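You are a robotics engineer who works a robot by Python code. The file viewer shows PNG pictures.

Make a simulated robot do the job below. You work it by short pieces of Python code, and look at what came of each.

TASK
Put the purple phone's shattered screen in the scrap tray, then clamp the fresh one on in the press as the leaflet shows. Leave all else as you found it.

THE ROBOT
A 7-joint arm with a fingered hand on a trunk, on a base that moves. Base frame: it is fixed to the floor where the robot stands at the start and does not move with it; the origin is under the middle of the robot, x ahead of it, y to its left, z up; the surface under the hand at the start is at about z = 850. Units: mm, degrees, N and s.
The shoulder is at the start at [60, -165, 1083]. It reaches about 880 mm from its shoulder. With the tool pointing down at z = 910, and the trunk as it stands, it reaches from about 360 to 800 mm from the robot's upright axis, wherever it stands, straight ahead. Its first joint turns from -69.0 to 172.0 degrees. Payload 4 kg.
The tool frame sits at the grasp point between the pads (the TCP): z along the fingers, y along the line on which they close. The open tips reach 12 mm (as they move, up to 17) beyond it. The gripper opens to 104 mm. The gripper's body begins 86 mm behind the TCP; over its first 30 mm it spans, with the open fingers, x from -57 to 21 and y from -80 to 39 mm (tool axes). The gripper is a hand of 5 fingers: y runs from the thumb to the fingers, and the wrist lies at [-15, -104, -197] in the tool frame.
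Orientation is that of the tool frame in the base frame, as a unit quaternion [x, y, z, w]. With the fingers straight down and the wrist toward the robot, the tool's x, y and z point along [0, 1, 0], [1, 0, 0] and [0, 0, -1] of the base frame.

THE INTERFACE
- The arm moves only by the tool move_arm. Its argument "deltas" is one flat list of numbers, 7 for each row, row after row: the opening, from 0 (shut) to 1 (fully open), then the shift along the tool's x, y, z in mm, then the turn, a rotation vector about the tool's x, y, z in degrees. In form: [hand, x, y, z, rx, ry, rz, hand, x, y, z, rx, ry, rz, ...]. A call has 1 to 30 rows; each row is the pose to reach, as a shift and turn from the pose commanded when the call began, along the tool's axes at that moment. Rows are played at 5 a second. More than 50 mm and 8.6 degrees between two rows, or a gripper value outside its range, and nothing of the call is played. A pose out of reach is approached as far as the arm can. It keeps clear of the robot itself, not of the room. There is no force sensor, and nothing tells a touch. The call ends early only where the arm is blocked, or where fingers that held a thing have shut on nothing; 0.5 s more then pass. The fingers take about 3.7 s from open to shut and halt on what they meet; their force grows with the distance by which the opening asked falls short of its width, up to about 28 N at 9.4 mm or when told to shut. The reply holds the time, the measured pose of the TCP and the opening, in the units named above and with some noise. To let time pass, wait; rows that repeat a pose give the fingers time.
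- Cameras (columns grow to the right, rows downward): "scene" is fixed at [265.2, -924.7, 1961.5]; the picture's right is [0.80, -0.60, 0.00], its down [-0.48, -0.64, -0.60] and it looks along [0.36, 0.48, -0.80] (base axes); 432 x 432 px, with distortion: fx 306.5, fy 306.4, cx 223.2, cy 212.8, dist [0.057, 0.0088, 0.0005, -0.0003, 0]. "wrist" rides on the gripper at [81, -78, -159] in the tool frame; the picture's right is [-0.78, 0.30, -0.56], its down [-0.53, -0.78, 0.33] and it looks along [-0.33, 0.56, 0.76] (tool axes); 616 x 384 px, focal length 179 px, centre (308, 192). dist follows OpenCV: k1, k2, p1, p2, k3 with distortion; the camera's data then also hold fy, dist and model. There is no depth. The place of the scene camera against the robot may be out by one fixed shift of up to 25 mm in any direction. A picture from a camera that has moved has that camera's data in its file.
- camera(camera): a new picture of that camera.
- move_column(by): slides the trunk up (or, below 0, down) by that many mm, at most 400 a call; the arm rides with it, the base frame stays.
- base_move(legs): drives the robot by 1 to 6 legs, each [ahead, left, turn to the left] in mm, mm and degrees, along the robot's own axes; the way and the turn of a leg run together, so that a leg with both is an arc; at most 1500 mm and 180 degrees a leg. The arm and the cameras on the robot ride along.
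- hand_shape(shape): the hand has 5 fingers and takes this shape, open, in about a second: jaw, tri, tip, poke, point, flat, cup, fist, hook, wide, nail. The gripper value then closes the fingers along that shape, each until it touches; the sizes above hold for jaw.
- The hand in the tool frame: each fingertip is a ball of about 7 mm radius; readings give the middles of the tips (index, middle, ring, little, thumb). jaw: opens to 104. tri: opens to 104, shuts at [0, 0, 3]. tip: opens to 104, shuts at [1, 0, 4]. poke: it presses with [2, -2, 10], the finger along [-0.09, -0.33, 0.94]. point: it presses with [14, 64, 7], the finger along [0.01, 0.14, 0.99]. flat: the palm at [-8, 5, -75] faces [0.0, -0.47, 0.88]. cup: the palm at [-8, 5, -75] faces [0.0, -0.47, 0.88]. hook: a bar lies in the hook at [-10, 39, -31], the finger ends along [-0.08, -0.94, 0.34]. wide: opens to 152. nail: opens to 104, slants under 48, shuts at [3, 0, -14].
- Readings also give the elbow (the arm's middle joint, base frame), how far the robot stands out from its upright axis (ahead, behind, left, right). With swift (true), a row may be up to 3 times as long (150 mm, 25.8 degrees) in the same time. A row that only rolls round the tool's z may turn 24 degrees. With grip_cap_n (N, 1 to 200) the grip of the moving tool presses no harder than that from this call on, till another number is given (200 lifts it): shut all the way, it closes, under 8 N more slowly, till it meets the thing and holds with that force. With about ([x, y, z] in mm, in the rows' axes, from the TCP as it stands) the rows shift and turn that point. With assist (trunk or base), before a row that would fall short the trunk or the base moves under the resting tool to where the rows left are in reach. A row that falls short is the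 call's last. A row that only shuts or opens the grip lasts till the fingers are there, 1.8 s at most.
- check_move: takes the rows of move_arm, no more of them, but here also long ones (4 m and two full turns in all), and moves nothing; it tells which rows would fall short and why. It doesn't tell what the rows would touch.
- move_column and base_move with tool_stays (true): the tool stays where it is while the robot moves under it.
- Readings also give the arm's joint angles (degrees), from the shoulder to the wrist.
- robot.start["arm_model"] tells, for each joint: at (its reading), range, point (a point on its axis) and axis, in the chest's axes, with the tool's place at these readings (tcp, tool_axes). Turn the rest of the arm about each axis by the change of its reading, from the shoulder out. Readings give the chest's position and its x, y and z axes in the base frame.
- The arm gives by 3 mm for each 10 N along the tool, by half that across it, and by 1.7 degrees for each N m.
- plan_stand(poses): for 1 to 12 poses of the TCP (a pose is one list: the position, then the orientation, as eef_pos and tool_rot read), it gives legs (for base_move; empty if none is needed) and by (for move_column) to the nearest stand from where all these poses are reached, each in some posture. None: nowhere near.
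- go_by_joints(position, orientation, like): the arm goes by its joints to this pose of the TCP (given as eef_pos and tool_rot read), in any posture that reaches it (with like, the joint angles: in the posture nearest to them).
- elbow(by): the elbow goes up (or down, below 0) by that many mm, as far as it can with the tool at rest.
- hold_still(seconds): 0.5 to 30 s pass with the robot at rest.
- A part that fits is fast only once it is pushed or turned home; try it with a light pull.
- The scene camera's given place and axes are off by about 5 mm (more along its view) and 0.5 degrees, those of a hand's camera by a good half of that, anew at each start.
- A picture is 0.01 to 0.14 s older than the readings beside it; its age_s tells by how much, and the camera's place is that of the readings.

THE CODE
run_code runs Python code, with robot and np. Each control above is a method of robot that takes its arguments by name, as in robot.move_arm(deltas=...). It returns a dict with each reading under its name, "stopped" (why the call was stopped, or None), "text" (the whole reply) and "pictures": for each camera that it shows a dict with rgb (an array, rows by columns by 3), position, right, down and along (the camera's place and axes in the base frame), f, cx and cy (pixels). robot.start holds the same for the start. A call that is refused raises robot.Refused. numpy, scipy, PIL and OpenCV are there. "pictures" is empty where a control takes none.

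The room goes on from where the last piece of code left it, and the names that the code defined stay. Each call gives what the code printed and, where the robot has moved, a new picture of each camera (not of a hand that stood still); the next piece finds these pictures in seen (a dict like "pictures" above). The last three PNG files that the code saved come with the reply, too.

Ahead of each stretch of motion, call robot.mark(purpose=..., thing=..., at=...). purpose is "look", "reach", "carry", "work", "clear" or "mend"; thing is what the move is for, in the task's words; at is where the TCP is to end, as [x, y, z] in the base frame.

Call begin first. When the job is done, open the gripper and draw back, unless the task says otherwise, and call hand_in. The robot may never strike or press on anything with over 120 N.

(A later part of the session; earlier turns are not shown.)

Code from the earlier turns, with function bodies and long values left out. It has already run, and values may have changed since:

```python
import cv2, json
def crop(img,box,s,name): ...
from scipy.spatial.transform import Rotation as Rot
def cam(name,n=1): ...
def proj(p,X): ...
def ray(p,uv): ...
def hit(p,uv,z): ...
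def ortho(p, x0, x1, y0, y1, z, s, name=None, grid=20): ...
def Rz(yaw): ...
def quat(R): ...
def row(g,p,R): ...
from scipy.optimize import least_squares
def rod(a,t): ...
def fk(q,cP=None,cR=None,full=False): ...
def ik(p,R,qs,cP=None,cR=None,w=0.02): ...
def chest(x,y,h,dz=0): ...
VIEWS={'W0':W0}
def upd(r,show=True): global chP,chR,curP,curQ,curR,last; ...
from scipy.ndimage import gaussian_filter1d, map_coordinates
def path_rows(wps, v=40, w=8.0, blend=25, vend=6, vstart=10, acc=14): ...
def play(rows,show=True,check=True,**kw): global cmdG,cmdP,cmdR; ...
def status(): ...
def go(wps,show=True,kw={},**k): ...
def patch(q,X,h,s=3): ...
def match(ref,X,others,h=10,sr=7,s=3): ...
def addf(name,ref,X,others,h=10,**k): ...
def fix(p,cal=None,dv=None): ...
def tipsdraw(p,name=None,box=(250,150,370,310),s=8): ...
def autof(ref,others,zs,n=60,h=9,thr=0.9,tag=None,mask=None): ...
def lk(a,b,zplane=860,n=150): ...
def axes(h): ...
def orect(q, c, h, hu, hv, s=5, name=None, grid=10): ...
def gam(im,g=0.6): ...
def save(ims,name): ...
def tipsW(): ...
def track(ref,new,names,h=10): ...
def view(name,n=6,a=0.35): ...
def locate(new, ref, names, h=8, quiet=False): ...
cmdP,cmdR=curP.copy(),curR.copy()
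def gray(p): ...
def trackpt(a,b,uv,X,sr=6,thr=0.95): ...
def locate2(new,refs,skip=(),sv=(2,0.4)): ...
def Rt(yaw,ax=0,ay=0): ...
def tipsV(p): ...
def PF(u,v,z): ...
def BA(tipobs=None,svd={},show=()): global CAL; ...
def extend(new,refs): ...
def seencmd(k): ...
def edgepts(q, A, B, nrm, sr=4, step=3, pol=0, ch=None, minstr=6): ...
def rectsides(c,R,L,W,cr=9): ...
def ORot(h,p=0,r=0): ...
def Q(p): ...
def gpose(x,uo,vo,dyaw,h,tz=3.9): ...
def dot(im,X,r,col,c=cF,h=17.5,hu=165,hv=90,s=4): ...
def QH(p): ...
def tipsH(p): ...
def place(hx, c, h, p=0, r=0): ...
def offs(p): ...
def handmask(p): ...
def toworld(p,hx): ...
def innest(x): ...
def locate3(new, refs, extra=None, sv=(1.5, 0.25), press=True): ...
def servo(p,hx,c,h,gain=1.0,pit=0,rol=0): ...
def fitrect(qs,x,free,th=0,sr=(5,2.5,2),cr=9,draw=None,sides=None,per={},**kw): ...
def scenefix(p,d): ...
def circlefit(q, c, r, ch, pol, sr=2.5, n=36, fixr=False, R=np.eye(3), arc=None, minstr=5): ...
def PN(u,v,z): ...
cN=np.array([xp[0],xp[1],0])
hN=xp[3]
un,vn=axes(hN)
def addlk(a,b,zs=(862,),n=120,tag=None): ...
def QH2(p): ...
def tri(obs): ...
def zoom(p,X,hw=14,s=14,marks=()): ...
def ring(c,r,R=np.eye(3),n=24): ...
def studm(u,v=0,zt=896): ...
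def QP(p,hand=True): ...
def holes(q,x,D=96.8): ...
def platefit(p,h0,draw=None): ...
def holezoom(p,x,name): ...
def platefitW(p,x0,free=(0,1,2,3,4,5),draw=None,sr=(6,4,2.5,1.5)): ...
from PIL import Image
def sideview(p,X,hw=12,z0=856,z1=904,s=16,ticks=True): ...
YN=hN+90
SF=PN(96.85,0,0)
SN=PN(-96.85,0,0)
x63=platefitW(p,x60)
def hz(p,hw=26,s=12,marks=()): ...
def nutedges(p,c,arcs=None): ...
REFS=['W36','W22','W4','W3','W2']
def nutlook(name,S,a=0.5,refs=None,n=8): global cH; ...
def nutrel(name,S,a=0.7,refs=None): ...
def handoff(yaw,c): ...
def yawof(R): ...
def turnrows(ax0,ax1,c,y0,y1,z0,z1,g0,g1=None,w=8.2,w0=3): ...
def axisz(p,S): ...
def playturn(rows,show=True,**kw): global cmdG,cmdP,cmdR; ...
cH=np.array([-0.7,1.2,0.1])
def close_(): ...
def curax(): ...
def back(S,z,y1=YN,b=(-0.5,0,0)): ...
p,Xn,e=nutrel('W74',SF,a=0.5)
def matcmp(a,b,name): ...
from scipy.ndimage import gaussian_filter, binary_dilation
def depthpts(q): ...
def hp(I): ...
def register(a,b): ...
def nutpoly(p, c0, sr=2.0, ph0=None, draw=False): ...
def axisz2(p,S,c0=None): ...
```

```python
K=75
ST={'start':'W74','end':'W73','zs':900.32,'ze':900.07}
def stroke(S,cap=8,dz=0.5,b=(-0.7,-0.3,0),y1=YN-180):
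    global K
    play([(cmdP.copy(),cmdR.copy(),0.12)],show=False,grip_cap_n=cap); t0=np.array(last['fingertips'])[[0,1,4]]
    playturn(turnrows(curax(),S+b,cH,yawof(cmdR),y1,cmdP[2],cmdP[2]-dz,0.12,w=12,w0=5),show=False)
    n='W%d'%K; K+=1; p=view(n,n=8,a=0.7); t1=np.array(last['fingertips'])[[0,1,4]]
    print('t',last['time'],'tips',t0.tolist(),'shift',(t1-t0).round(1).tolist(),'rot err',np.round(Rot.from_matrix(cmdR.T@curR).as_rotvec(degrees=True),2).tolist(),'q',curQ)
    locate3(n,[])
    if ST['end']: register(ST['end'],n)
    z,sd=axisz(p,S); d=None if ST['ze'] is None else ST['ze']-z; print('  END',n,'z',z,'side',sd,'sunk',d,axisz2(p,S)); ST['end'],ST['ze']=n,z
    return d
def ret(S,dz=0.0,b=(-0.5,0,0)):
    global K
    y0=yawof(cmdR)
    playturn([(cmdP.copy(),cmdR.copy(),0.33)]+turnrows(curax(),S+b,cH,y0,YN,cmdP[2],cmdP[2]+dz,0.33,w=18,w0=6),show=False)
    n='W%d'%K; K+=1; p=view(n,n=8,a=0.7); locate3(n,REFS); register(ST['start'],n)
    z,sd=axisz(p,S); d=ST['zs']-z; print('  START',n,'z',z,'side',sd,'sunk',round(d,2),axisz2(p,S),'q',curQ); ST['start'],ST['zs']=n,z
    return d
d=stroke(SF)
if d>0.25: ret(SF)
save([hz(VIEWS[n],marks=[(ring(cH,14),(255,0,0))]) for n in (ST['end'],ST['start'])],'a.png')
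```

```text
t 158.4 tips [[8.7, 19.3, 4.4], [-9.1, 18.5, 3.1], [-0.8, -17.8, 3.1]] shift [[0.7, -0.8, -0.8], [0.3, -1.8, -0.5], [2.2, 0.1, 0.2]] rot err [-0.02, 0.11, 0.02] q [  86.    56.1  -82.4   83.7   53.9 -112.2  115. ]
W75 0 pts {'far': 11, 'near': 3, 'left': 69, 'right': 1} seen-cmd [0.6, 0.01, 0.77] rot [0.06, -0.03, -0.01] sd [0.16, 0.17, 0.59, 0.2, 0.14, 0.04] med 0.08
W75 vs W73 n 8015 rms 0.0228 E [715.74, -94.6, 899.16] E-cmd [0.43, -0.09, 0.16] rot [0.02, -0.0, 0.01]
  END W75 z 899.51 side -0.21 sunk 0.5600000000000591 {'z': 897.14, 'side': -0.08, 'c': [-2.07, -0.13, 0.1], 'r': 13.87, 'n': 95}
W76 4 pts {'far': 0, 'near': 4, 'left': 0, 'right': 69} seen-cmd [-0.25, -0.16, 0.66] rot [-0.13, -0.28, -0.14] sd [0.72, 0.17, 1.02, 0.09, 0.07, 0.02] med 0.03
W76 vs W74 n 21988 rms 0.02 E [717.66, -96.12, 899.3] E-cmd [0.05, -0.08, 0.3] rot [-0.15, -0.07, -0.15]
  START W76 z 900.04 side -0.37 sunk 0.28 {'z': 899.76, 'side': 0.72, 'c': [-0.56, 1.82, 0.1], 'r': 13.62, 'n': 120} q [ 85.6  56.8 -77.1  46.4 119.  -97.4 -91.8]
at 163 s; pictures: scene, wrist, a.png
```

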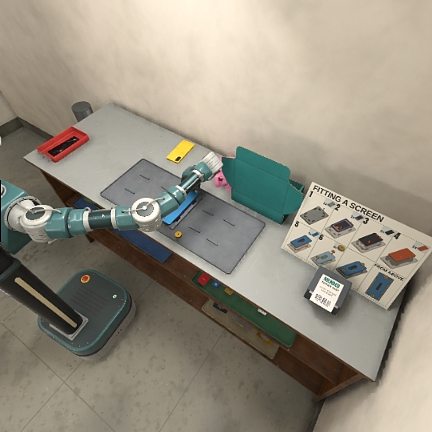

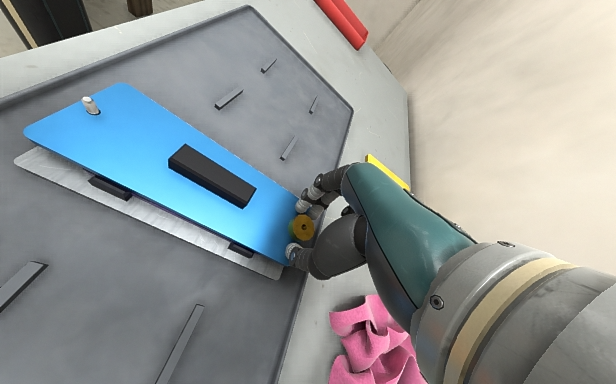

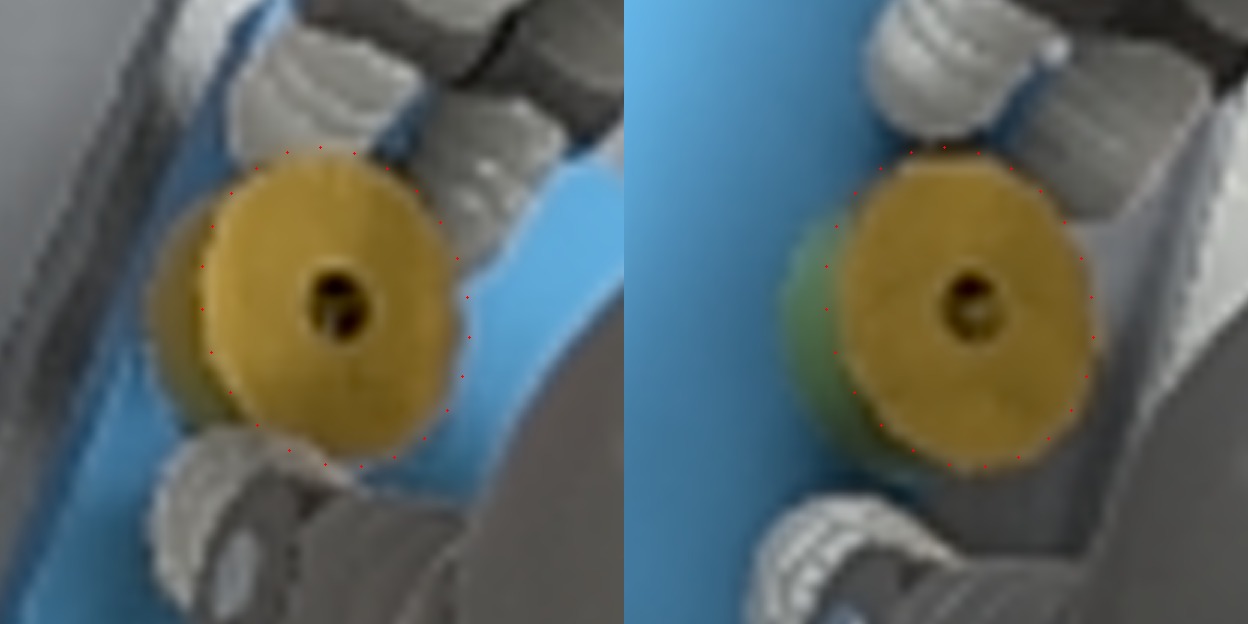

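```python
def nutshift(a,b,S,z):
    A,B=VIEWS[a],VIEWS[b]; qa,qb=fix(A),fix(B); c=S+[0,0,z]
    rr,aa=np.meshgrid(np.arange(10.5,15.6,0.5),np.radians(np.arange(0,360,3.)))
    P=(c+np.stack([rr*np.cos(aa),rr*np.sin(aa),0*rr],-1)).reshape(-1,3)
    keep=np.ones(len(P),bool)
    for V_,q_ in ((A,qa),(B,qb)):
        th=proj(QH(V_),tipsH(V_)[2]+[0,-1,2]); keep&=np.linalg.norm(proj(q_,P)-th,axis=1)>11.5
    P=P[keep]; d=c-qa['position']; d[2]=0; d/=np.linalg.norm(d); sd=np.cross([0,0,1.],d)
    F=lambda I:gaussian_filter((I[...,0]-I[...,2])/ (I[...,0]-I[...,2])[int(cu[1])-7,int(cu[0])-3:int(cu[0])+3].mean(),0.7)
    cu=proj(qa,c); Ia=np.dstack([hp(A['flt'])*2,F(A['flt'])*0.5]); cu=proj(qb,c); Ib=np.dstack([hp(B['flt'])*2,F(B['flt'])*0.5])
    smp=lambda I,uv:np.stack([map_coordinates(I[...,j],uv[:,::-1].T,order=3,mode='nearest',prefilter=False) for j in range(I.shape[2])],1)
    va=smp(Ia,proj(qa,P))
    s=least_squares(lambda x:(smp(Ib,proj(qb,P+[0,0,x[0]]+x[1]*sd))-va).ravel(),[0.01,0.01],loss='cauchy',f_scale=0.04,jac='3-point')
    return s.x.round(2).tolist()
for a,b in (('W68','W72'),('W72','W74'),('W74','W76'),('W72','W76'),('W71','W73'),('W73','W75')): print(a,b,nutshift(a,b,SF,900.3))
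e0,s0=ST['end'],ST['start']
stroke(SF); d=nutshift(e0,ST['end'],SF,899.5); print('end shift',d)
if d[0]<-0.25: ret(SF); print('start shift',nutshift(s0,ST['start'],SF,899.9))
save([hz(VIEWS[n],marks=[(ring(cH,14),(255,0,0))]) for n in (ST['end'],ST['start'])],'a.png')
```

```text
W68 W72 [-0.89, -0.26]
W72 W74 [-0.53, -0.03]
W74 W76 [-0.47, 0.07]
W72 W76 [-1.09, -0.03]
W71 W73 [-0.31, 0.08]
W73 W75 [-0.5, -0.03]
t 167.8 tips [[9.3, 18.0, 4.0], [-7.6, 18.4, 3.5], [-0.2, -18.0, 3.2]] shift [[0.0, 0.0, 0.0], [-1.8, -0.4, -0.3], [0.0, 0.0, 0.0]] rot err [0.02, -0.11, -0.11] q [  88.5   56.1  -85.2   83.7   55.5 -111.8  115.3]
W77 0 pts {'far': 11, 'near': 3, 'left': 69, 'right': 1} seen-cmd [0.76, 0.56, 0.21] rot [0.05, 0.0, -0.19] sd [0.17, 0.17, 0.63, 0.2, 0.15, 0.04] med 0.02
W77 vs W75 n 8087 rms 0.0229 E [715.94, -94.08, 898.2] E-cmd [0.63, 0.43, -0.3] rot [0.0, -0.05, -0.14]
  END W77 z 898.69 side -0.18 sunk 0.8199999999999363 {'z': 896.41, 'side': -0.2, 'c': [-1.51, 0.32, 0.1], 'r': 13.92, 'n': 96}
end shift [-0.68, 0.02]
W78 3 pts {'far': 0, 'near': 4, 'left': 0, 'right': 68} seen-cmd [1.07, -0.71, 0.02] rot [-0.16, -0.09, -0.11] sd [0.82, 0.23, 1.08, 0.1, 0.23, 0.04] med 0.02
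W78 vs W76 n 21650 rms 0.0225 E [718.19, -96.86, 897.72] E-cmd [0.58, -0.83, -0.78] rot [-0.19, -0.04, -0.09]
  START W78 z 899.27 side -0.22 sunk 0.77 {'z': 897.89, 'side': -0.38, 'c': [-0.21, 1.77, 0.1], 'r': 13.99, 'n': 120} q [ 85.5  56.6 -77.4  45.8 119.3 -97.3 -92.4]
start shift [-0.43, -0.04]
at 172 s; pictures: scene, wrist, a.png
```

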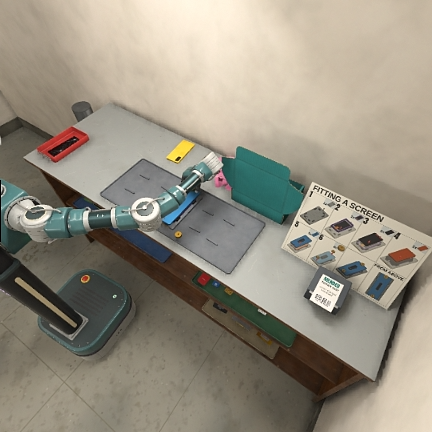

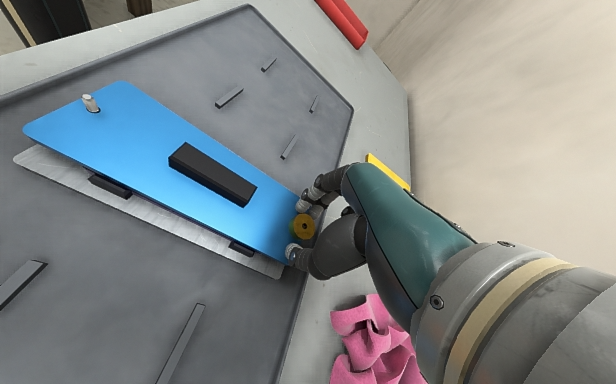

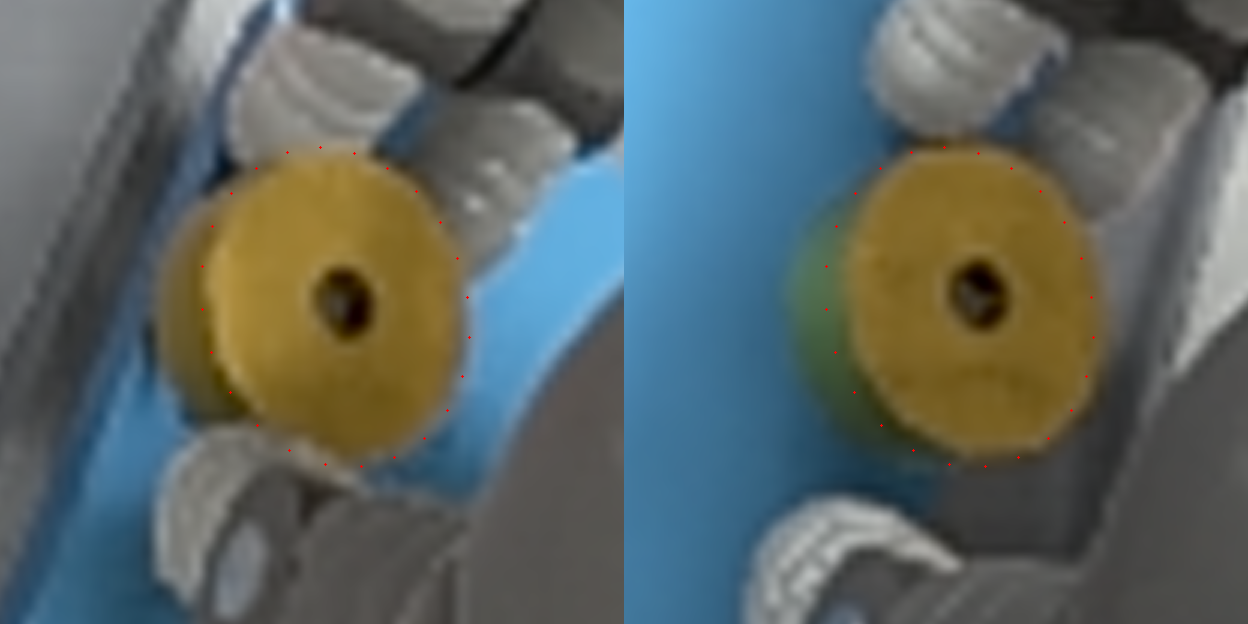

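```python
def cycle(S,z,dzr=0.3):
    e0,s0=ST['end'],ST['start']
    stroke(S); d=nutshift(e0,ST['end'],S,z); print('  >> end shift',d)
    t=np.array(last['fingertips']); tw=(t[0,0]+t[1,0])/2-t[4,0]; print('  >> finger twist',round(tw,2))
    if d[0]>-0.28 or tw>2.5 or last['stopped']: return False
    ret(S,dzr); d2=nutshift(s0,ST['start'],S,z); print('  >> start shift',d2)
    return d2[0]<-0.3
for i in range(3):
    if not cycle(SF,899.2-0.5*i): break
save([hz(VIEWS[n],marks=[(ring(cH,14),(255,0,0))]) for n in (ST['end'],ST['start'])],'a.png')
```

```text
t 177.0 tips [[9.1, 18.6, 4.0], [-8.7, 18.1, 3.3], [0.1, -18.1, 3.5]] shift [[-1.0, -0.4, 0.1], [-0.7, -1.5, 0.7], [-0.8, -0.7, -1.9]] rot err [0.13, -0.09, 0.02] q [  88.    56.1  -85.2   83.6   55.4 -111.3  115.4]
W79 0 pts {'far': 10, 'near': 3, 'left': 69, 'right': 1} seen-cmd [0.93, 0.16, -0.23] rot [0.14, -0.09, -0.13] sd [0.16, 0.16, 0.59, 0.2, 0.14, 0.04] med 0.05
W79 vs W77 n 7894 rms 0.0208 E [716.09, -94.51, 897.4] E-cmd [0.78, 0.0, -0.6] rot [0.18, -0.03, -0.08]
  END W79 z 898.27 side -0.09 sunk 0.42000000000007276 {'z': 896.25, 'side': -0.27, 'c': [-1.15, 0.12, 0.1], 'r': 13.92, 'n': 96}
  >> end shift [-0.3, -0.02]
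  >> finger twist 0.05
W80 4 pts {'far': 0, 'near': 4, 'left': 0, 'right': 68} seen-cmd [0.4, 0.28, 1.2] rot [-0.04, -0.53, -0.09] sd [0.72, 0.17, 1.01, 0.09, 0.07, 0.02] med 0.05
W80 vs W78 n 21639 rms 0.0216 E [718.1, -95.66, 898.52] E-cmd [0.49, 0.38, 0.22] rot [-0.07, -0.22, -0.12]
  START W80 z 898.78 side -0.2 sunk 0.49 {'z': 898.86, 'side': 0.66, 'c': [-1.14, 1.43, 0.1], 'r': 13.56, 'n': 120} q [ 87.2  57.1 -80.6  46.7 121.1 -96.3 -92.3]
  >> start shift [-0.56, 0.02]
t 186.5 tips [[8.4, 17.8, 3.4], [-9.1, 17.1, 3.7], [0.3, -17.7, 2.6]] shift [[0.0, 0.0, 0.0], [0.6, 0.0, 0.9], [0.0, 0.0, 0.0]] rot err [0.08, 0.24, 0.02] q [  89.3   56.1  -87.    83.7   56.2 -110.9  116.1]
W81 0 pts {'far': 10, 'near': 3, 'left': 69, 'right': 1} seen-cmd [0.78, 0.18, 0.22] rot [0.07, 0.2, 0.08] sd [0.17, 0.16, 0.59, 0.2, 0.14, 0.04] med 0.03
W81 vs W79 n 7835 rms 0.019 E [715.94, -94.43, 897.53] E-cmd [0.63, 0.09, -0.27] rot [-0.02, 0.11, 0.14]
  END W81 z 898.2 side -0.12 sunk 0.06999999999993634 {'z': 895.8, 'side': -0.24, 'c': [-1.58, -0.02, 0.1], 'r': 13.88, 'n': 94}
  >> end shift [-0.45, -0.02]
  >> finger twist -0.35
W82 4 pts {'far': 0, 'near': 4, 'left': 0, 'right': 69} seen-cmd [0.52, 0.06, 1.57] rot [-0.04, -0.32, -0.16] sd [0.73, 0.18, 1.02, 0.09, 0.07, 0.02] med 0.04
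W82 vs W80 n 22069 rms 0.0189 E [718.43, -95.83, 898.88] E-cmd [0.82, 0.2, 0.78] rot [-0.06, 0.03, -0.18]
  START W82 z 898.17 side -0.31 sunk 0.61 {'z': 898.89, 'side': 0.84, 'c': [-1.69, 1.67, 0.1], 'r': 13.61, 'n': 120} q [ 86.2  56.7 -78.4  46.1 119.6 -97.2 -92.1]
  >> start shift [-0.35, -0.04]
t 196.1 tips [[7.8, 19.3, 4.9], [-8.8, 16.9, 3.8], [0.3, -17.8, 2.8]] shift [[1.0, -1.6, -1.6], [-0.1, 0.1, 1.0], [0.0, 0.0, 0.0]] rot err [0.06, 0.36, -0.22] q [  88.5   56.2  -86.2   83.8   55.7 -110.7  115.9]
W83 0 pts {'far': 11, 'near': 3, 'left': 69, 'right': 1} seen-cmd [0.62, 0.22, 0.71] rot [0.02, 0.34, -0.28] sd [0.17, 0.18, 0.67, 0.2, 0.15, 0.04] med 0.08
W83 vs W81 n 7849 rms 0.0217 E [715.93, -94.37, 898.02] E-cmd [0.62, 0.14, 0.42] rot [-0.02, 0.3, -0.22]
  END W83 z 896.77 side -0.21 sunk 1.4300000000000637 {'z': 895.24, 'side': 0.12, 'c': [-2.3, -0.19, 0.1], 'r': 13.9, 'n': 95}
  >> end shift [-0.46, 0.07]
  >> finger twist -0.35
W84 3 pts {'far': 0, 'near': 4, 'left': 0, 'right': 69} seen-cmd [0.97, 1.19, 0.69] rot [-0.15, -0.09, -0.36] sd [0.84, 0.24, 1.11, 0.1, 0.23, 0.04] med 0.05
W84 vs W82 n 21937 rms 0.0205 E [718.48, -94.85, 898.0] E-cmd [0.87, 1.19, 0.1] rot [-0.18, 0.08, -0.36]
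  START W84 z 897.37 side -0.4 sunk 0.8 {'z': 897.93, 'side': 0.64, 'c': [-1.97, 0.59, 0.1], 'r': 13.48, 'n': 120} q [ 88.   56.7 -82.5  45.8 122.2 -96.3 -92.9]
  >> start shift [-0.45, 0.03]
at 200 s; pictures: scene, wrist, a.png
```

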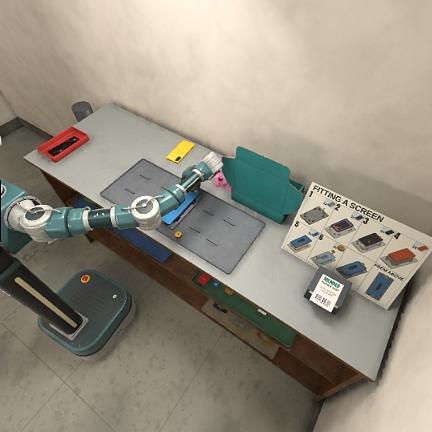

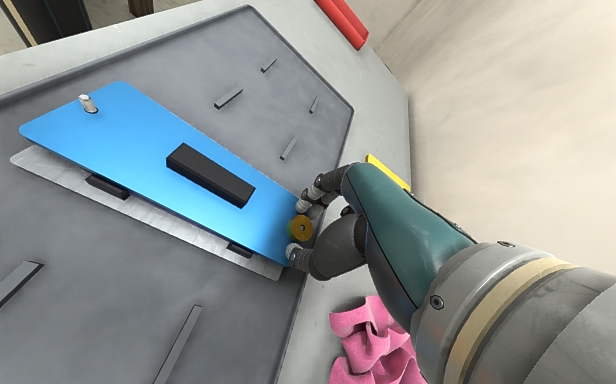

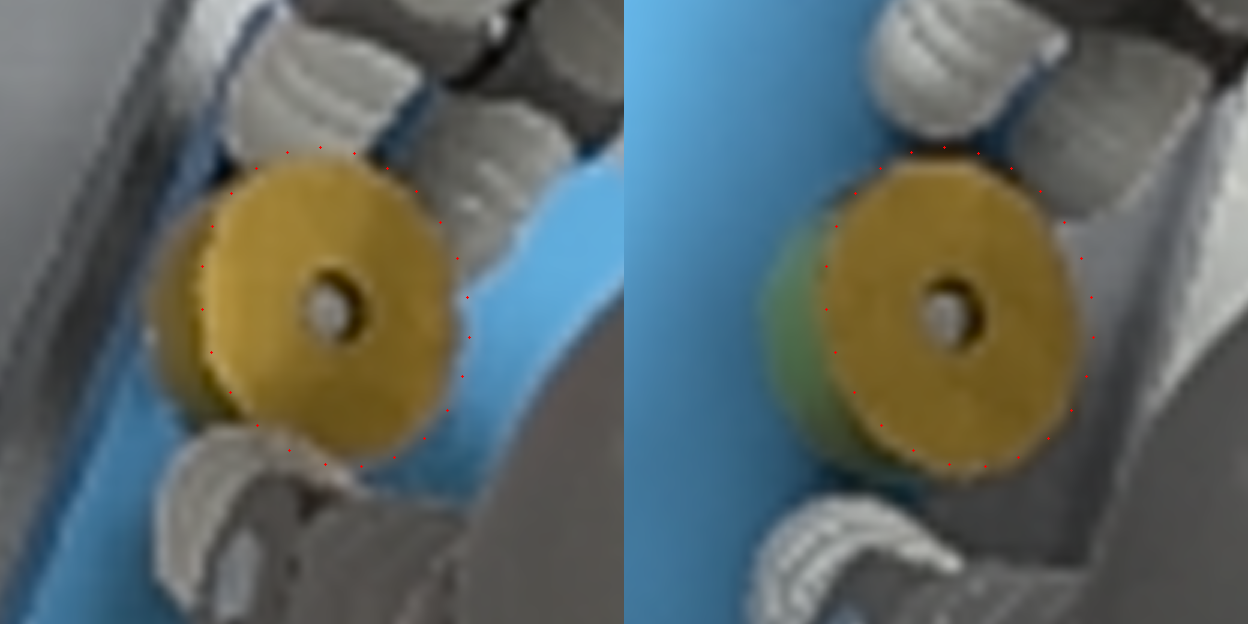

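```python
for i in range(2):
    if not cycle(SF,897.6-0.5*i,dzr=0.35): break
save([hz(VIEWS[n],marks=[(ring(cH,14),(255,0,0))]) for n in (ST['end'],ST['start'])],'a.png')
```

```text
t 205.8 tips [[8.2, 18.7, 3.8], [-9.5, 17.3, 3.6], [0.0, -18.5, 2.7]] shift [[-0.3, -0.7, -0.7], [2.5, -0.6, 1.1], [0.8, -0.6, -0.4]] rot err [0.19, 0.26, 0.13] q [  86.6   56.1  -82.9   83.6   54.2 -112.1  115.2]
W85 0 pts {'far': 10, 'near': 3, 'left': 69, 'right': 1} seen-cmd [1.06, -0.11, 0.46] rot [0.08, 0.26, 0.17] sd [0.17, 0.17, 0.62, 0.2, 0.15, 0.04] med 0.02
W85 vs W83 n 7818 rms 0.0223 E [716.2, -94.8, 897.31] E-cmd [0.89, -0.28, -0.09] rot [0.05, 0.29, 0.21]
  END W85 z 896.53 side -0.2 sunk 0.2400000000000091 {'z': 894.72, 'side': -0.13, 'c': [-1.93, -0.76, 0.1], 'r': 13.87, 'n': 97}
  >> end shift [-0.48, 0.03]
  >> finger twist -0.35
W86 2 pts {'far': 0, 'near': 4, 'left': 0, 'right': 68} seen-cmd [0.59, 0.41, 0.39] rot [-0.35, -0.12, 0.07] sd [0.84, 0.23, 1.12, 0.1, 0.23, 0.04] med 0.02
W86 vs W84 n 21901 rms 0.0214 E [717.94, -95.7, 897.53] E-cmd [0.33, 0.33, -0.22] rot [-0.4, -0.01, 0.09]
  START W86 z 897.07 side -0.27 sunk 0.3 {'z': 898.03, 'side': 0.82, 'c': [-1.02, 1.61, 0.1], 'r': 13.59, 'n': 120} q [ 87.9  57.1 -82.5  46.3 122.4 -95.9 -92.6]
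  >> start shift [-0.6, 0.05]
t 215.2 tips [[9.0, 19.0, 3.6], [-8.4, 17.8, 2.6], [0.3, -18.2, 1.7]] shift [[-0.5, -0.8, 0.4], [-1.4, -0.5, 1.1], [-0.1, 0.3, 1.2]] rot err [-0.13, 0.09, 0.13] q [  86.5   55.9  -82.9   83.5   54.2 -112.2  115. ]
W87 0 pts {'far': 10, 'near': 3, 'left': 69, 'right': 1} seen-cmd [0.3, -0.1, 0.03] rot [-0.02, 0.08, 0.1] sd [0.16, 0.16, 0.58, 0.2, 0.14, 0.04] med 0.04
W87 vs W85 n 7791 rms 0.0296 E [715.7, -94.79, 897.38] E-cmd [0.39, -0.27, 0.13] rot [0.03, 0.12, 0.15]
  END W87 z 896.66 side 0.08 sunk -0.12999999999999545 {'z': 895.6, 'side': 0.22, 'c': [-2.26, 0.03, 0.1], 'r': 13.96, 'n': 97}
  >> end shift [-0.1, 0.11]
  >> finger twist -0.85
at 215 s; pictures: scene, wrist, a.png
```

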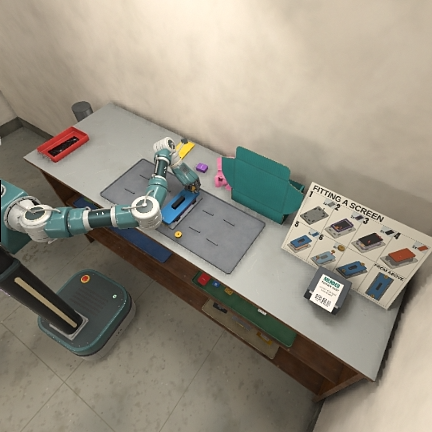

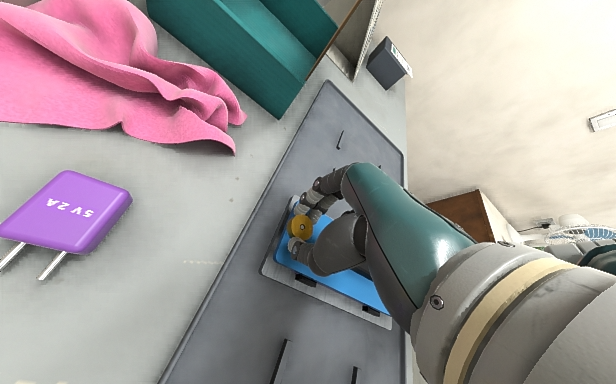

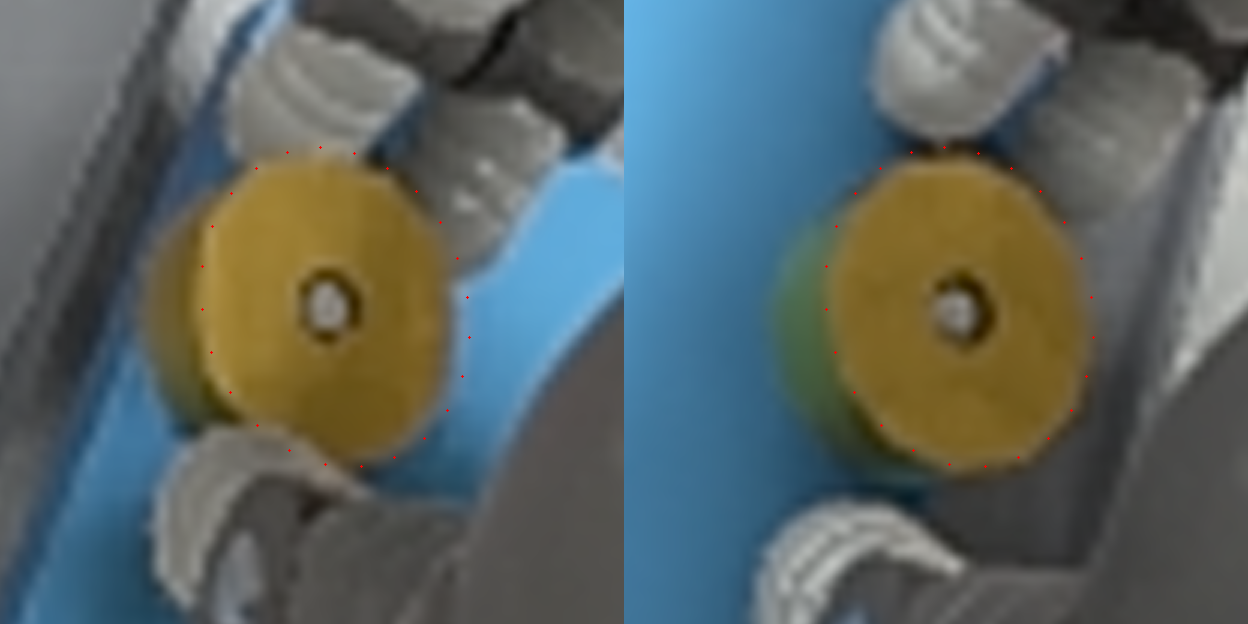

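```python
def warpcmp(a,b,box,s,name):
    A,B=VIEWS[a],VIEWS[b]; X,ok=depthpts(Q(A)); uv=proj(fix(B),X).astype(np.float32)
    Bw=cv2.remap(B['flt'].astype(np.float32),uv[...,0],uv[...,1],cv2.INTER_CUBIC); Af=A['flt']
    Bw*=np.median(Af[ok])/np.median(Bw[ok])
    cr=lambda I:cv2.resize(np.clip(I[box[1]:box[3],box[0]:box[2]],0,255).astype(np.uint8),None,fx=s,fy=s,interpolation=cv2.INTER_CUBIC)
    save([cr(Af),cr(Bw),cr(128+3*(Bw-Af))],name)
warpcmp('W85','W87',(240,170,410,384),3.5,'a.png'); warpcmp('W83','W85',(240,170,410,384),3.5,'b.png')
save([hz(VIEWS[n],hw=16,s=12) for n in ('W81','W83','W85','W87')],'c.png')
```

```text
at 215 s; pictures: a.png, b.png, c.png
```

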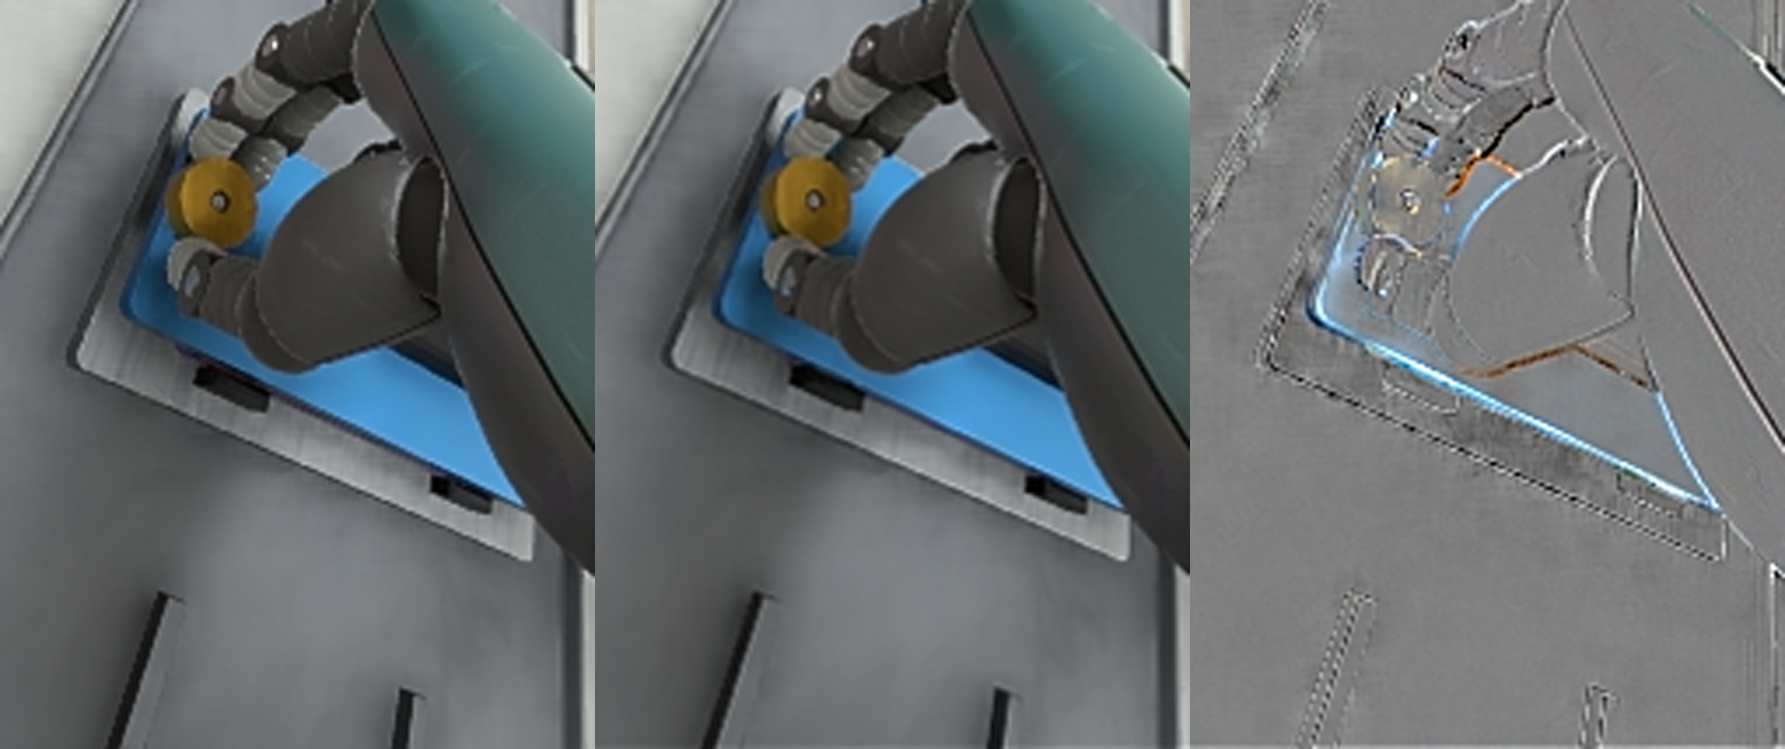

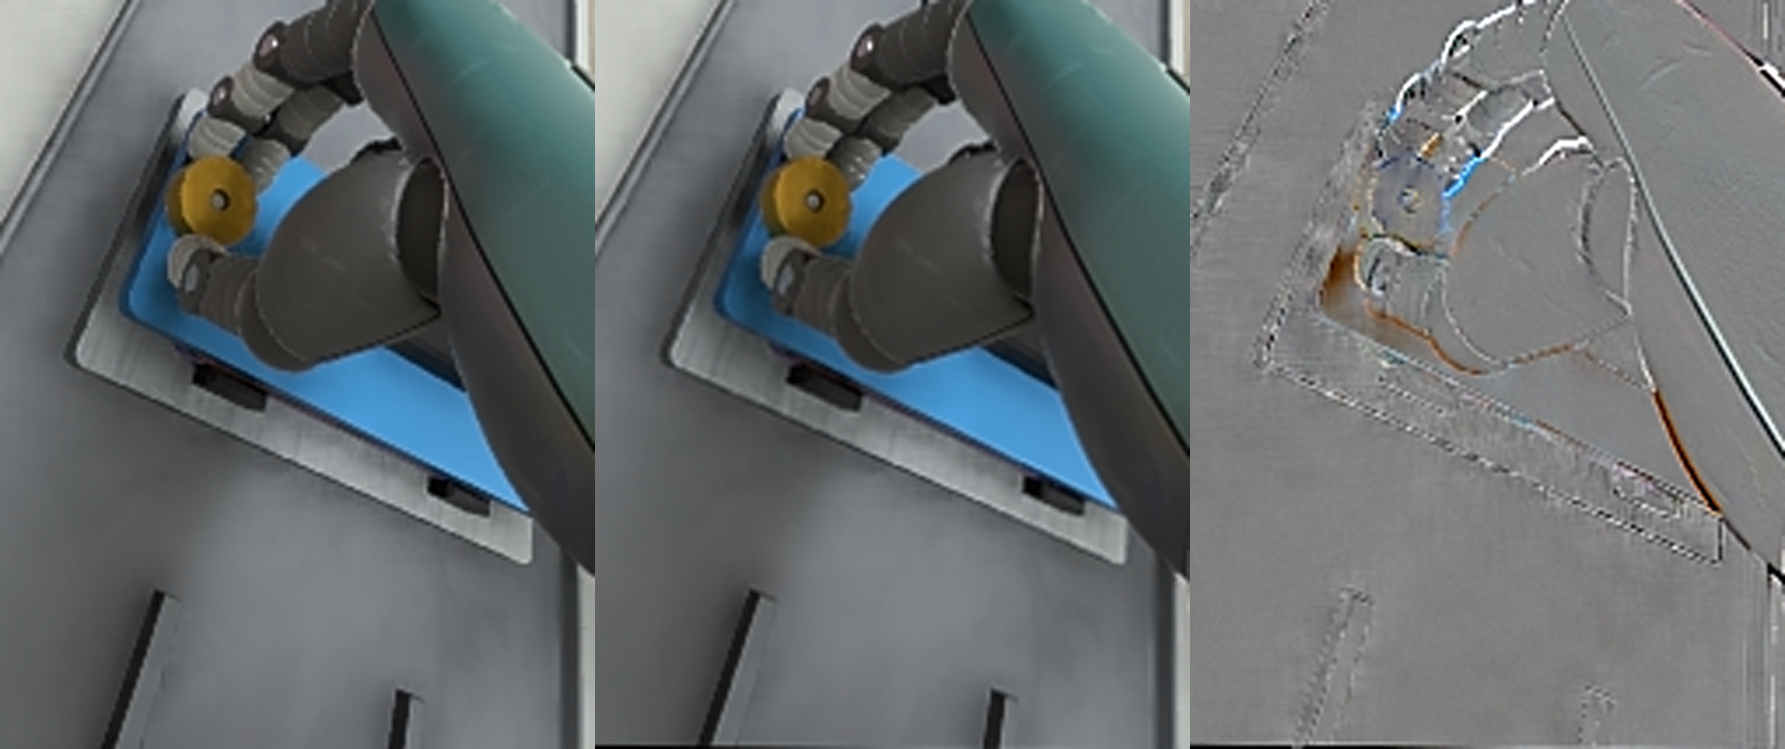

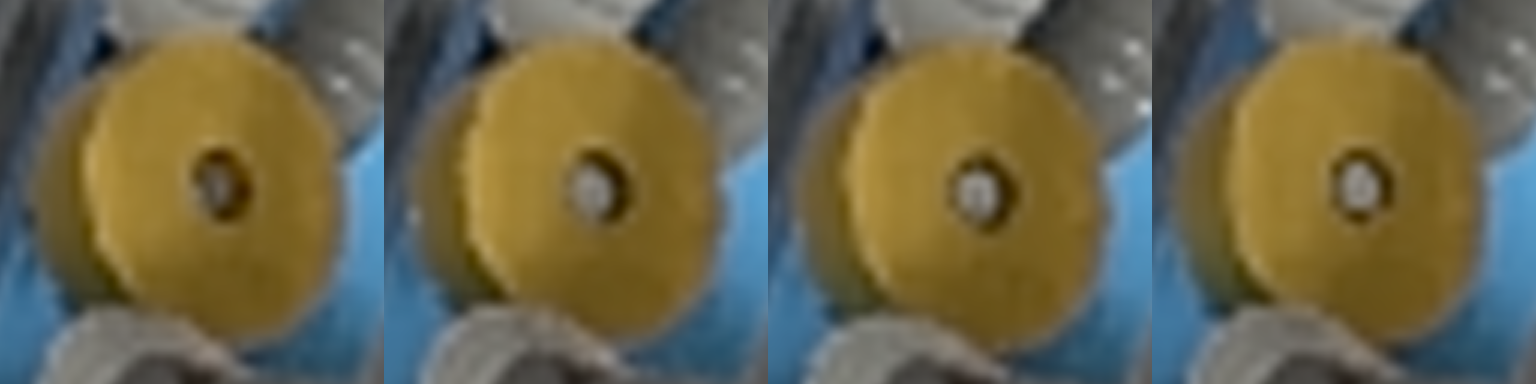

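```python
def platemask(q,grow=3.5):
    m=np.zeros((384,616),np.uint8)
    for hu,hv,z0,z1 in ((107.3+grow,38.2+grow,875,883),(35+grow,10+grow,882,899)):
        P=np.array([PN(a*hu,b*hv,z) for a in np.linspace(-1,1,21) for b in (-1,1) for z in (z0,z1)]); P=P[(P-q['position'])@q['along']>15]
        cv2.fillConvexPoly(m,cv2.convexHull(np.clip(proj(q,P),-3000,3000).round().astype(np.int32)),1)
    return m>0
def register(a,b,plate=True):
    A,B=VIEWS[a],VIEWS[b]; qa=Q(A); X,ok=depthpts(qa)
    m=binary_dilation((qa['HM']|Q(B)['HM'])>0,iterations=6); U,V=np.meshgrid(np.arange(616.),np.arange(384.))
    for S in (SF,SN):
        for z in (885,895):
            c=proj(qa,S+[0,0,z]); m|=np.hypot(U-c[0],V-c[1])<20
    Ia,Ib=hp(A['flt']),hp(B['flt']); g=np.hypot(*np.gradient(Ia.sum(2))); sel=ok&~m&(g>0.05); sel[:6]=sel[-6:]=False; sel[:,:6]=sel[:,-6:]=False
    pm=platemask(qa); P=X[sel&~binary_dilation(pm,iterations=3)]; va=Ia[sel&~binary_dilation(pm,iterations=3)]
    smp=lambda uv:np.stack([map_coordinates(Ib[...,j],uv[:,::-1].T,order=1,mode='nearest') for j in range(3)],1)
    s=least_squares(lambda dv:(smp(proj(fix(B,None,dv),P))-va).ravel(),B.get('dv',np.zeros(6)),loss='soft_l1',f_scale=0.01,x_scale=[1,1,1,.2,.2,.2],jac='3-point'); B['dv']=s.x
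    qb=fix(B); txt=''
    if plate:
        P2=X[sel&pm]; v2=Ia[sel&pm]; u2=((P2-cN)@un)[:,None]/97
        s2=least_squares(lambda x:np.r_[(smp(proj(qb,P2+x[0]*un+(x[1]+x[3]*u2)*vn+(x[2]+x[4]*u2)*np.array([0,0,1.])))-v2).ravel(),0.01*x],np.full(5,0.01),loss='soft_l1',f_scale=0.01,jac='3-point')
        txt='plate du,dv,dz,yaw mm,pitch mm %s'%s2.x.round(2).tolist()
    print(b,'vs',a,'n',len(P),'rms',np.sqrt(np.mean(s.fun**2)).round(4),'E-cmd',(qb['E']-B['cmdP']).round(2).tolist(),'rot',Rot.from_matrix(B['cmdR'].T@qb['RR']).as_rotvec(degrees=True).round(2).tolist(),txt)
def phase(p,c=None):
    # angle of the 12-gon's corners in the hand frame
    qh=QH(p); c=nutpoly(p,cH)[0] if c is None else c; img=p['flt'].astype(np.float32); ts=np.arange(12,16.01,.1); A=np.radians(np.arange(0,360,2.))
    W=c+ts[:,None,None]*np.stack([np.cos(A),np.sin(A),0*A],-1)[None]; uv=proj(qh,W).astype(np.float32)
    I=cv2.remap(img,uv[...,0],uv[...,1],cv2.INTER_CUBIC); G=gaussian_filter1d(I,3,axis=0,order=1,mode='nearest')*10
    Is=gaussian_filter1d(I,6,axis=1,mode='wrap'); Gs=gaussian_filter1d(G,6,axis=1,mode='wrap')
    dr=-((I-Is)*Gs).sum((0,2))/(Gs*Gs).sum((0,2)); okk=np.linalg.norm(uv[20]-proj(qh,tipsH(p)[2]+[0,-1,2]),axis=1)>13
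    z=(np.clip(dr,-.4,.4)*np.exp(12j*A))[okk].mean(); return round(float(np.degrees(np.angle(z))/12%30),1),round(float(2*abs(z)),2)
register('W83','W85'); register('W85','W87'); print(nutshift('W83','W85',SF,897),nutshift('W85','W87',SF,896.7))
for n in ['W61','W63','W68']+['W%d'%i for i in range(71,88)]: print(n,phase(VIEWS[n]))
```

```text
W85 vs W83 n 7284 rms 0.0197 E-cmd [0.91, -0.31, -0.1] rot [0.05, 0.28, 0.21] plate du,dv,dz,yaw mm,pitch mm [0.44, 0.04, 0.63, 0.01, 0.38]
W87 vs W85 n 7306 rms 0.0211 E-cmd [0.36, -0.14, 0.07] rot [0.01, 0.1, 0.14] plate du,dv,dz,yaw mm,pitch mm [-1.02, 0.29, -1.85, 0.13, -2.18]
[-0.46, 0.06] [-0.31, -0.01]
W61 (13.1, 0.15)
W63 (13.9, 0.11)
W68 (13.3, 0.16)
W71 (13.4, 0.15)
W72 (15.7, 0.14)
W73 (12.7, 0.19)
W74 (16.7, 0.16)
W75 (14.4, 0.18)
W76 (16.1, 0.14)
W77 (14.9, 0.19)
W78 (18.1, 0.14)
W79 (16.5, 0.19)
W80 (18.9, 0.13)
W81 (15.7, 0.18)
W82 (16.7, 0.11)
W83 (14.7, 0.18)
W84 (15.5, 0.1)
W85 (16.9, 0.14)
W86 (19.0, 0.14)
W87 (19.5, 0.1)
at 215 s; pictures: none, as the robot has not moved
```

```python
play([(cmdP.copy(),cmdR.copy(),0.08)],show=False,grip_cap_n=13); print(last['fingertips'])
p=view('W88',n=10,a=0.7); locate3('W88',[]); register('W87','W88',False); print(phase(p))
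playturn(turnrows(curax(),curax(),cH,yawof(cmdR),yawof(cmdR)-15,cmdP[2],cmdP[2],0.08,w=4,w0=3))
p=view('W89',n=10,a=0.7); locate3('W89',[]); print(phase(p)); K=90
save([hz(VIEWS[n],hw=24,s=11) for n in ('W87','W88','W89')],'c.png')
```

```text
[[8.3, 19.0, 3.8], [-8.1, 16.4, 4.0], [-24.5, -4.8, -65.2], [-37.0, -5.8, -69.8], [-0.1, -17.5, 2.5]]
W88 0 pts {'far': 10, 'near': 3, 'left': 68, 'right': 1} seen-cmd [0.13, 0.23, 0.32] rot [-0.04, 0.06, -0.05] sd [0.16, 0.16, 0.59, 0.2, 0.14, 0.04] med 0.01
W88 vs W87 n 7334 rms 0.0167 E-cmd [0.07, 0.08, 0.06] rot [0.0, 0.06, 0.01] 
(18.6, 0.06)
t 217.2 cmd [715.6 -94.3 897.2] meas [715.7 -94.6 897.1] err [ 0.1 -0.3 -0.1] rot err(tool) [0.0, 0.0, -0.24] grip 21.3
  tips [[8.1, 18.4, 3.9], [-8.1, 16.4, 4.0], [-24.5, -4.8, -65.2], [-37.0, -5.8, -69.8], [-0.1, -18.3, 3.1]] 
  q [  89.6   51.7  -87.9   75.5   60.2 -116.1  126.7] elbow [463.9, -212.9, 1085.2] ["joints allow a turn about the tool's z of: [60.0, -220.0]"]
W89 0 pts {'far': 9, 'near': 0, 'left': 37, 'right': 4} seen-cmd [0.5, 0.22, 0.4] rot [0.05, -0.0, -0.24] sd [0.25, 0.17, 0.41, 0.21, 0.25, 0.06] med 0.36
(20.1, 0.08)
at 217 s; pictures: scene, wrist, c.png
```

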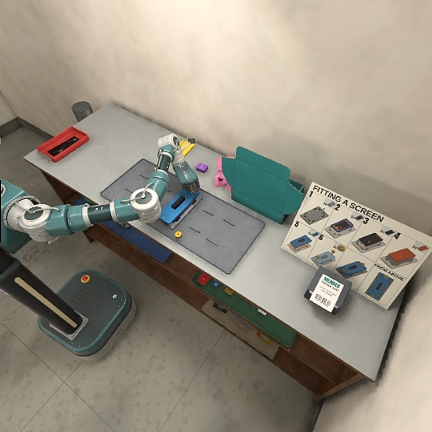

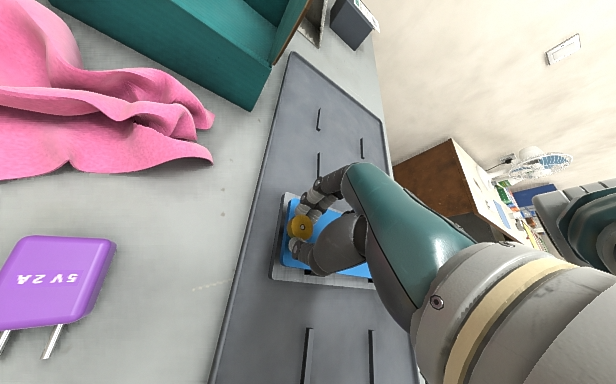

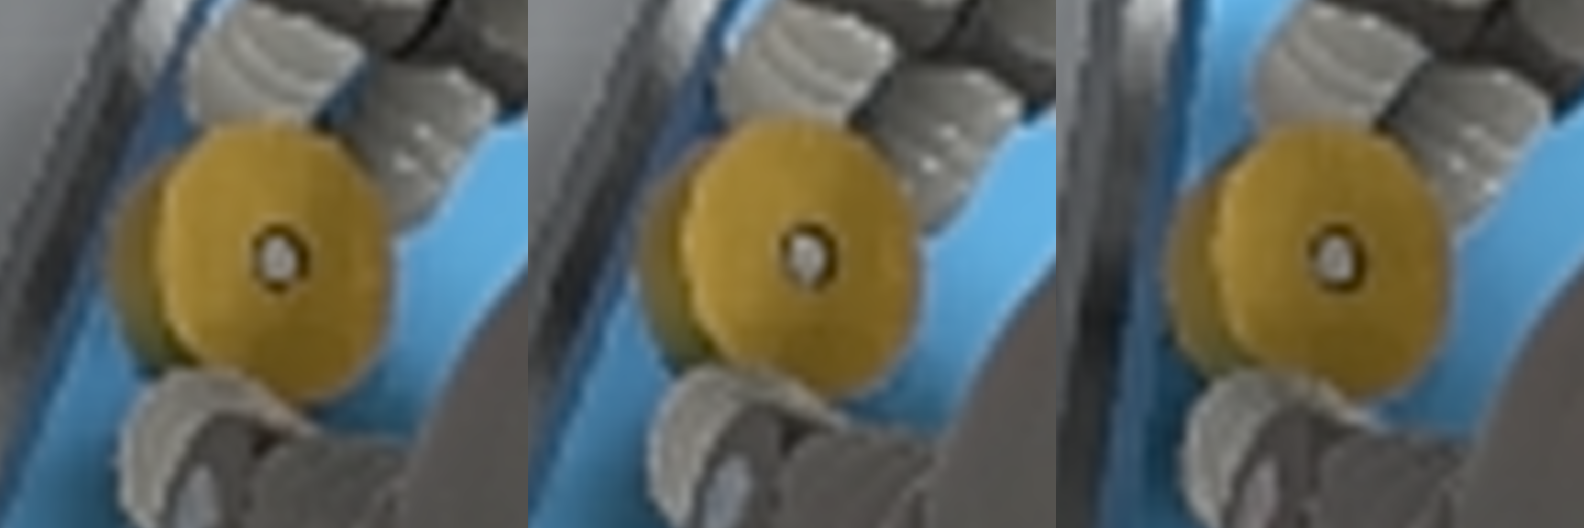

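```python
s0=ST['start']
ret(SF,0.3); print('shift',nutshift(s0,ST['start'],SF,896.8)); print(phase(VIEWS[ST['start']]))
register('W74','W86'); register('W74',ST['start']); print(nutshift('W74','W86',SF,900),nutshift('W86',ST['start'],SF,897))
x=platefitW(VIEWS['W86'],x63); x=platefitW(VIEWS[ST['start']],x63)
warpcmp('W86',ST['start'],(0,70,340,290),1.8,'a.png')
save([hz(VIEWS[n],hw=24,s=11) for n in ('W84','W86',ST['start'])],'c.png')
```

```text
W90 3 pts {'far': 0, 'near': 5, 'left': 0, 'right': 69} seen-cmd [0.67, 0.93, 1.0] rot [-0.09, -0.26, -0.44] sd [0.85, 0.24, 1.11, 0.12, 0.23, 0.04] med 0.07
W90 vs W86 n 14016 rms 0.0197 E-cmd [0.44, 0.84, 0.8] rot [-0.08, -0.26, -0.41] plate du,dv,dz,yaw mm,pitch mm [1.19, 0.36, 3.1, 0.18, -3.18]
  START W90 z 896.77 side -0.3 sunk 0.3 {'z': 897.34, 'side': 0.72, 'c': [-1.96, 0.39, 0.1], 'r': 13.33, 'n': 120} q [ 87.9  57.  -82.8  46.5 122.4 -95.7 -93.1]
shift [-0.39, -0.08]
(7.9, 0.18)
W86 vs W74 n 13960 rms 0.0188 E-cmd [0.33, 0.27, -0.14] rot [-0.39, -0.04, 0.1] plate du,dv,dz,yaw mm,pitch mm [0.08, -0.11, 0.15, 0.01, -0.14]
W90 vs W74 n 13960 rms 0.0208 E-cmd [0.42, 0.78, 0.85] rot [-0.08, -0.29, -0.4] plate du,dv,dz,yaw mm,pitch mm [1.23, 0.22, 3.28, 0.17, -3.28]
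[-2.83, 0.05] [-0.44, -0.06]
fit [625.45, -126.29, 882.31, 18.65, 0.37, -0.04, 214.58, 76.45] n/med [(6, -0.49, 0.57), (43, 0.0, 0.02), (123, -0.0, 0.08), (136, -0.0, 0.01)]
in nest frame u,v,z [0.08, -0.01, 882.31] dheading,pitch,roll [-0.12, 0.37, -0.04]
fit [625.58, -125.55, 884.93, 18.75, 2.02, 0.27, 214.58, 76.45] n/med [(5, 0.04, 0.04), (43, 0.0, 0.0), (124, 0.01, 0.01), (136, -0.0, 0.0)]
in nest frame u,v,z [0.44, 0.65, 884.93] dheading,pitch,roll [-0.03, 2.02, 0.27]
at 222 s; pictures: scene, wrist, a.png, c.png
```

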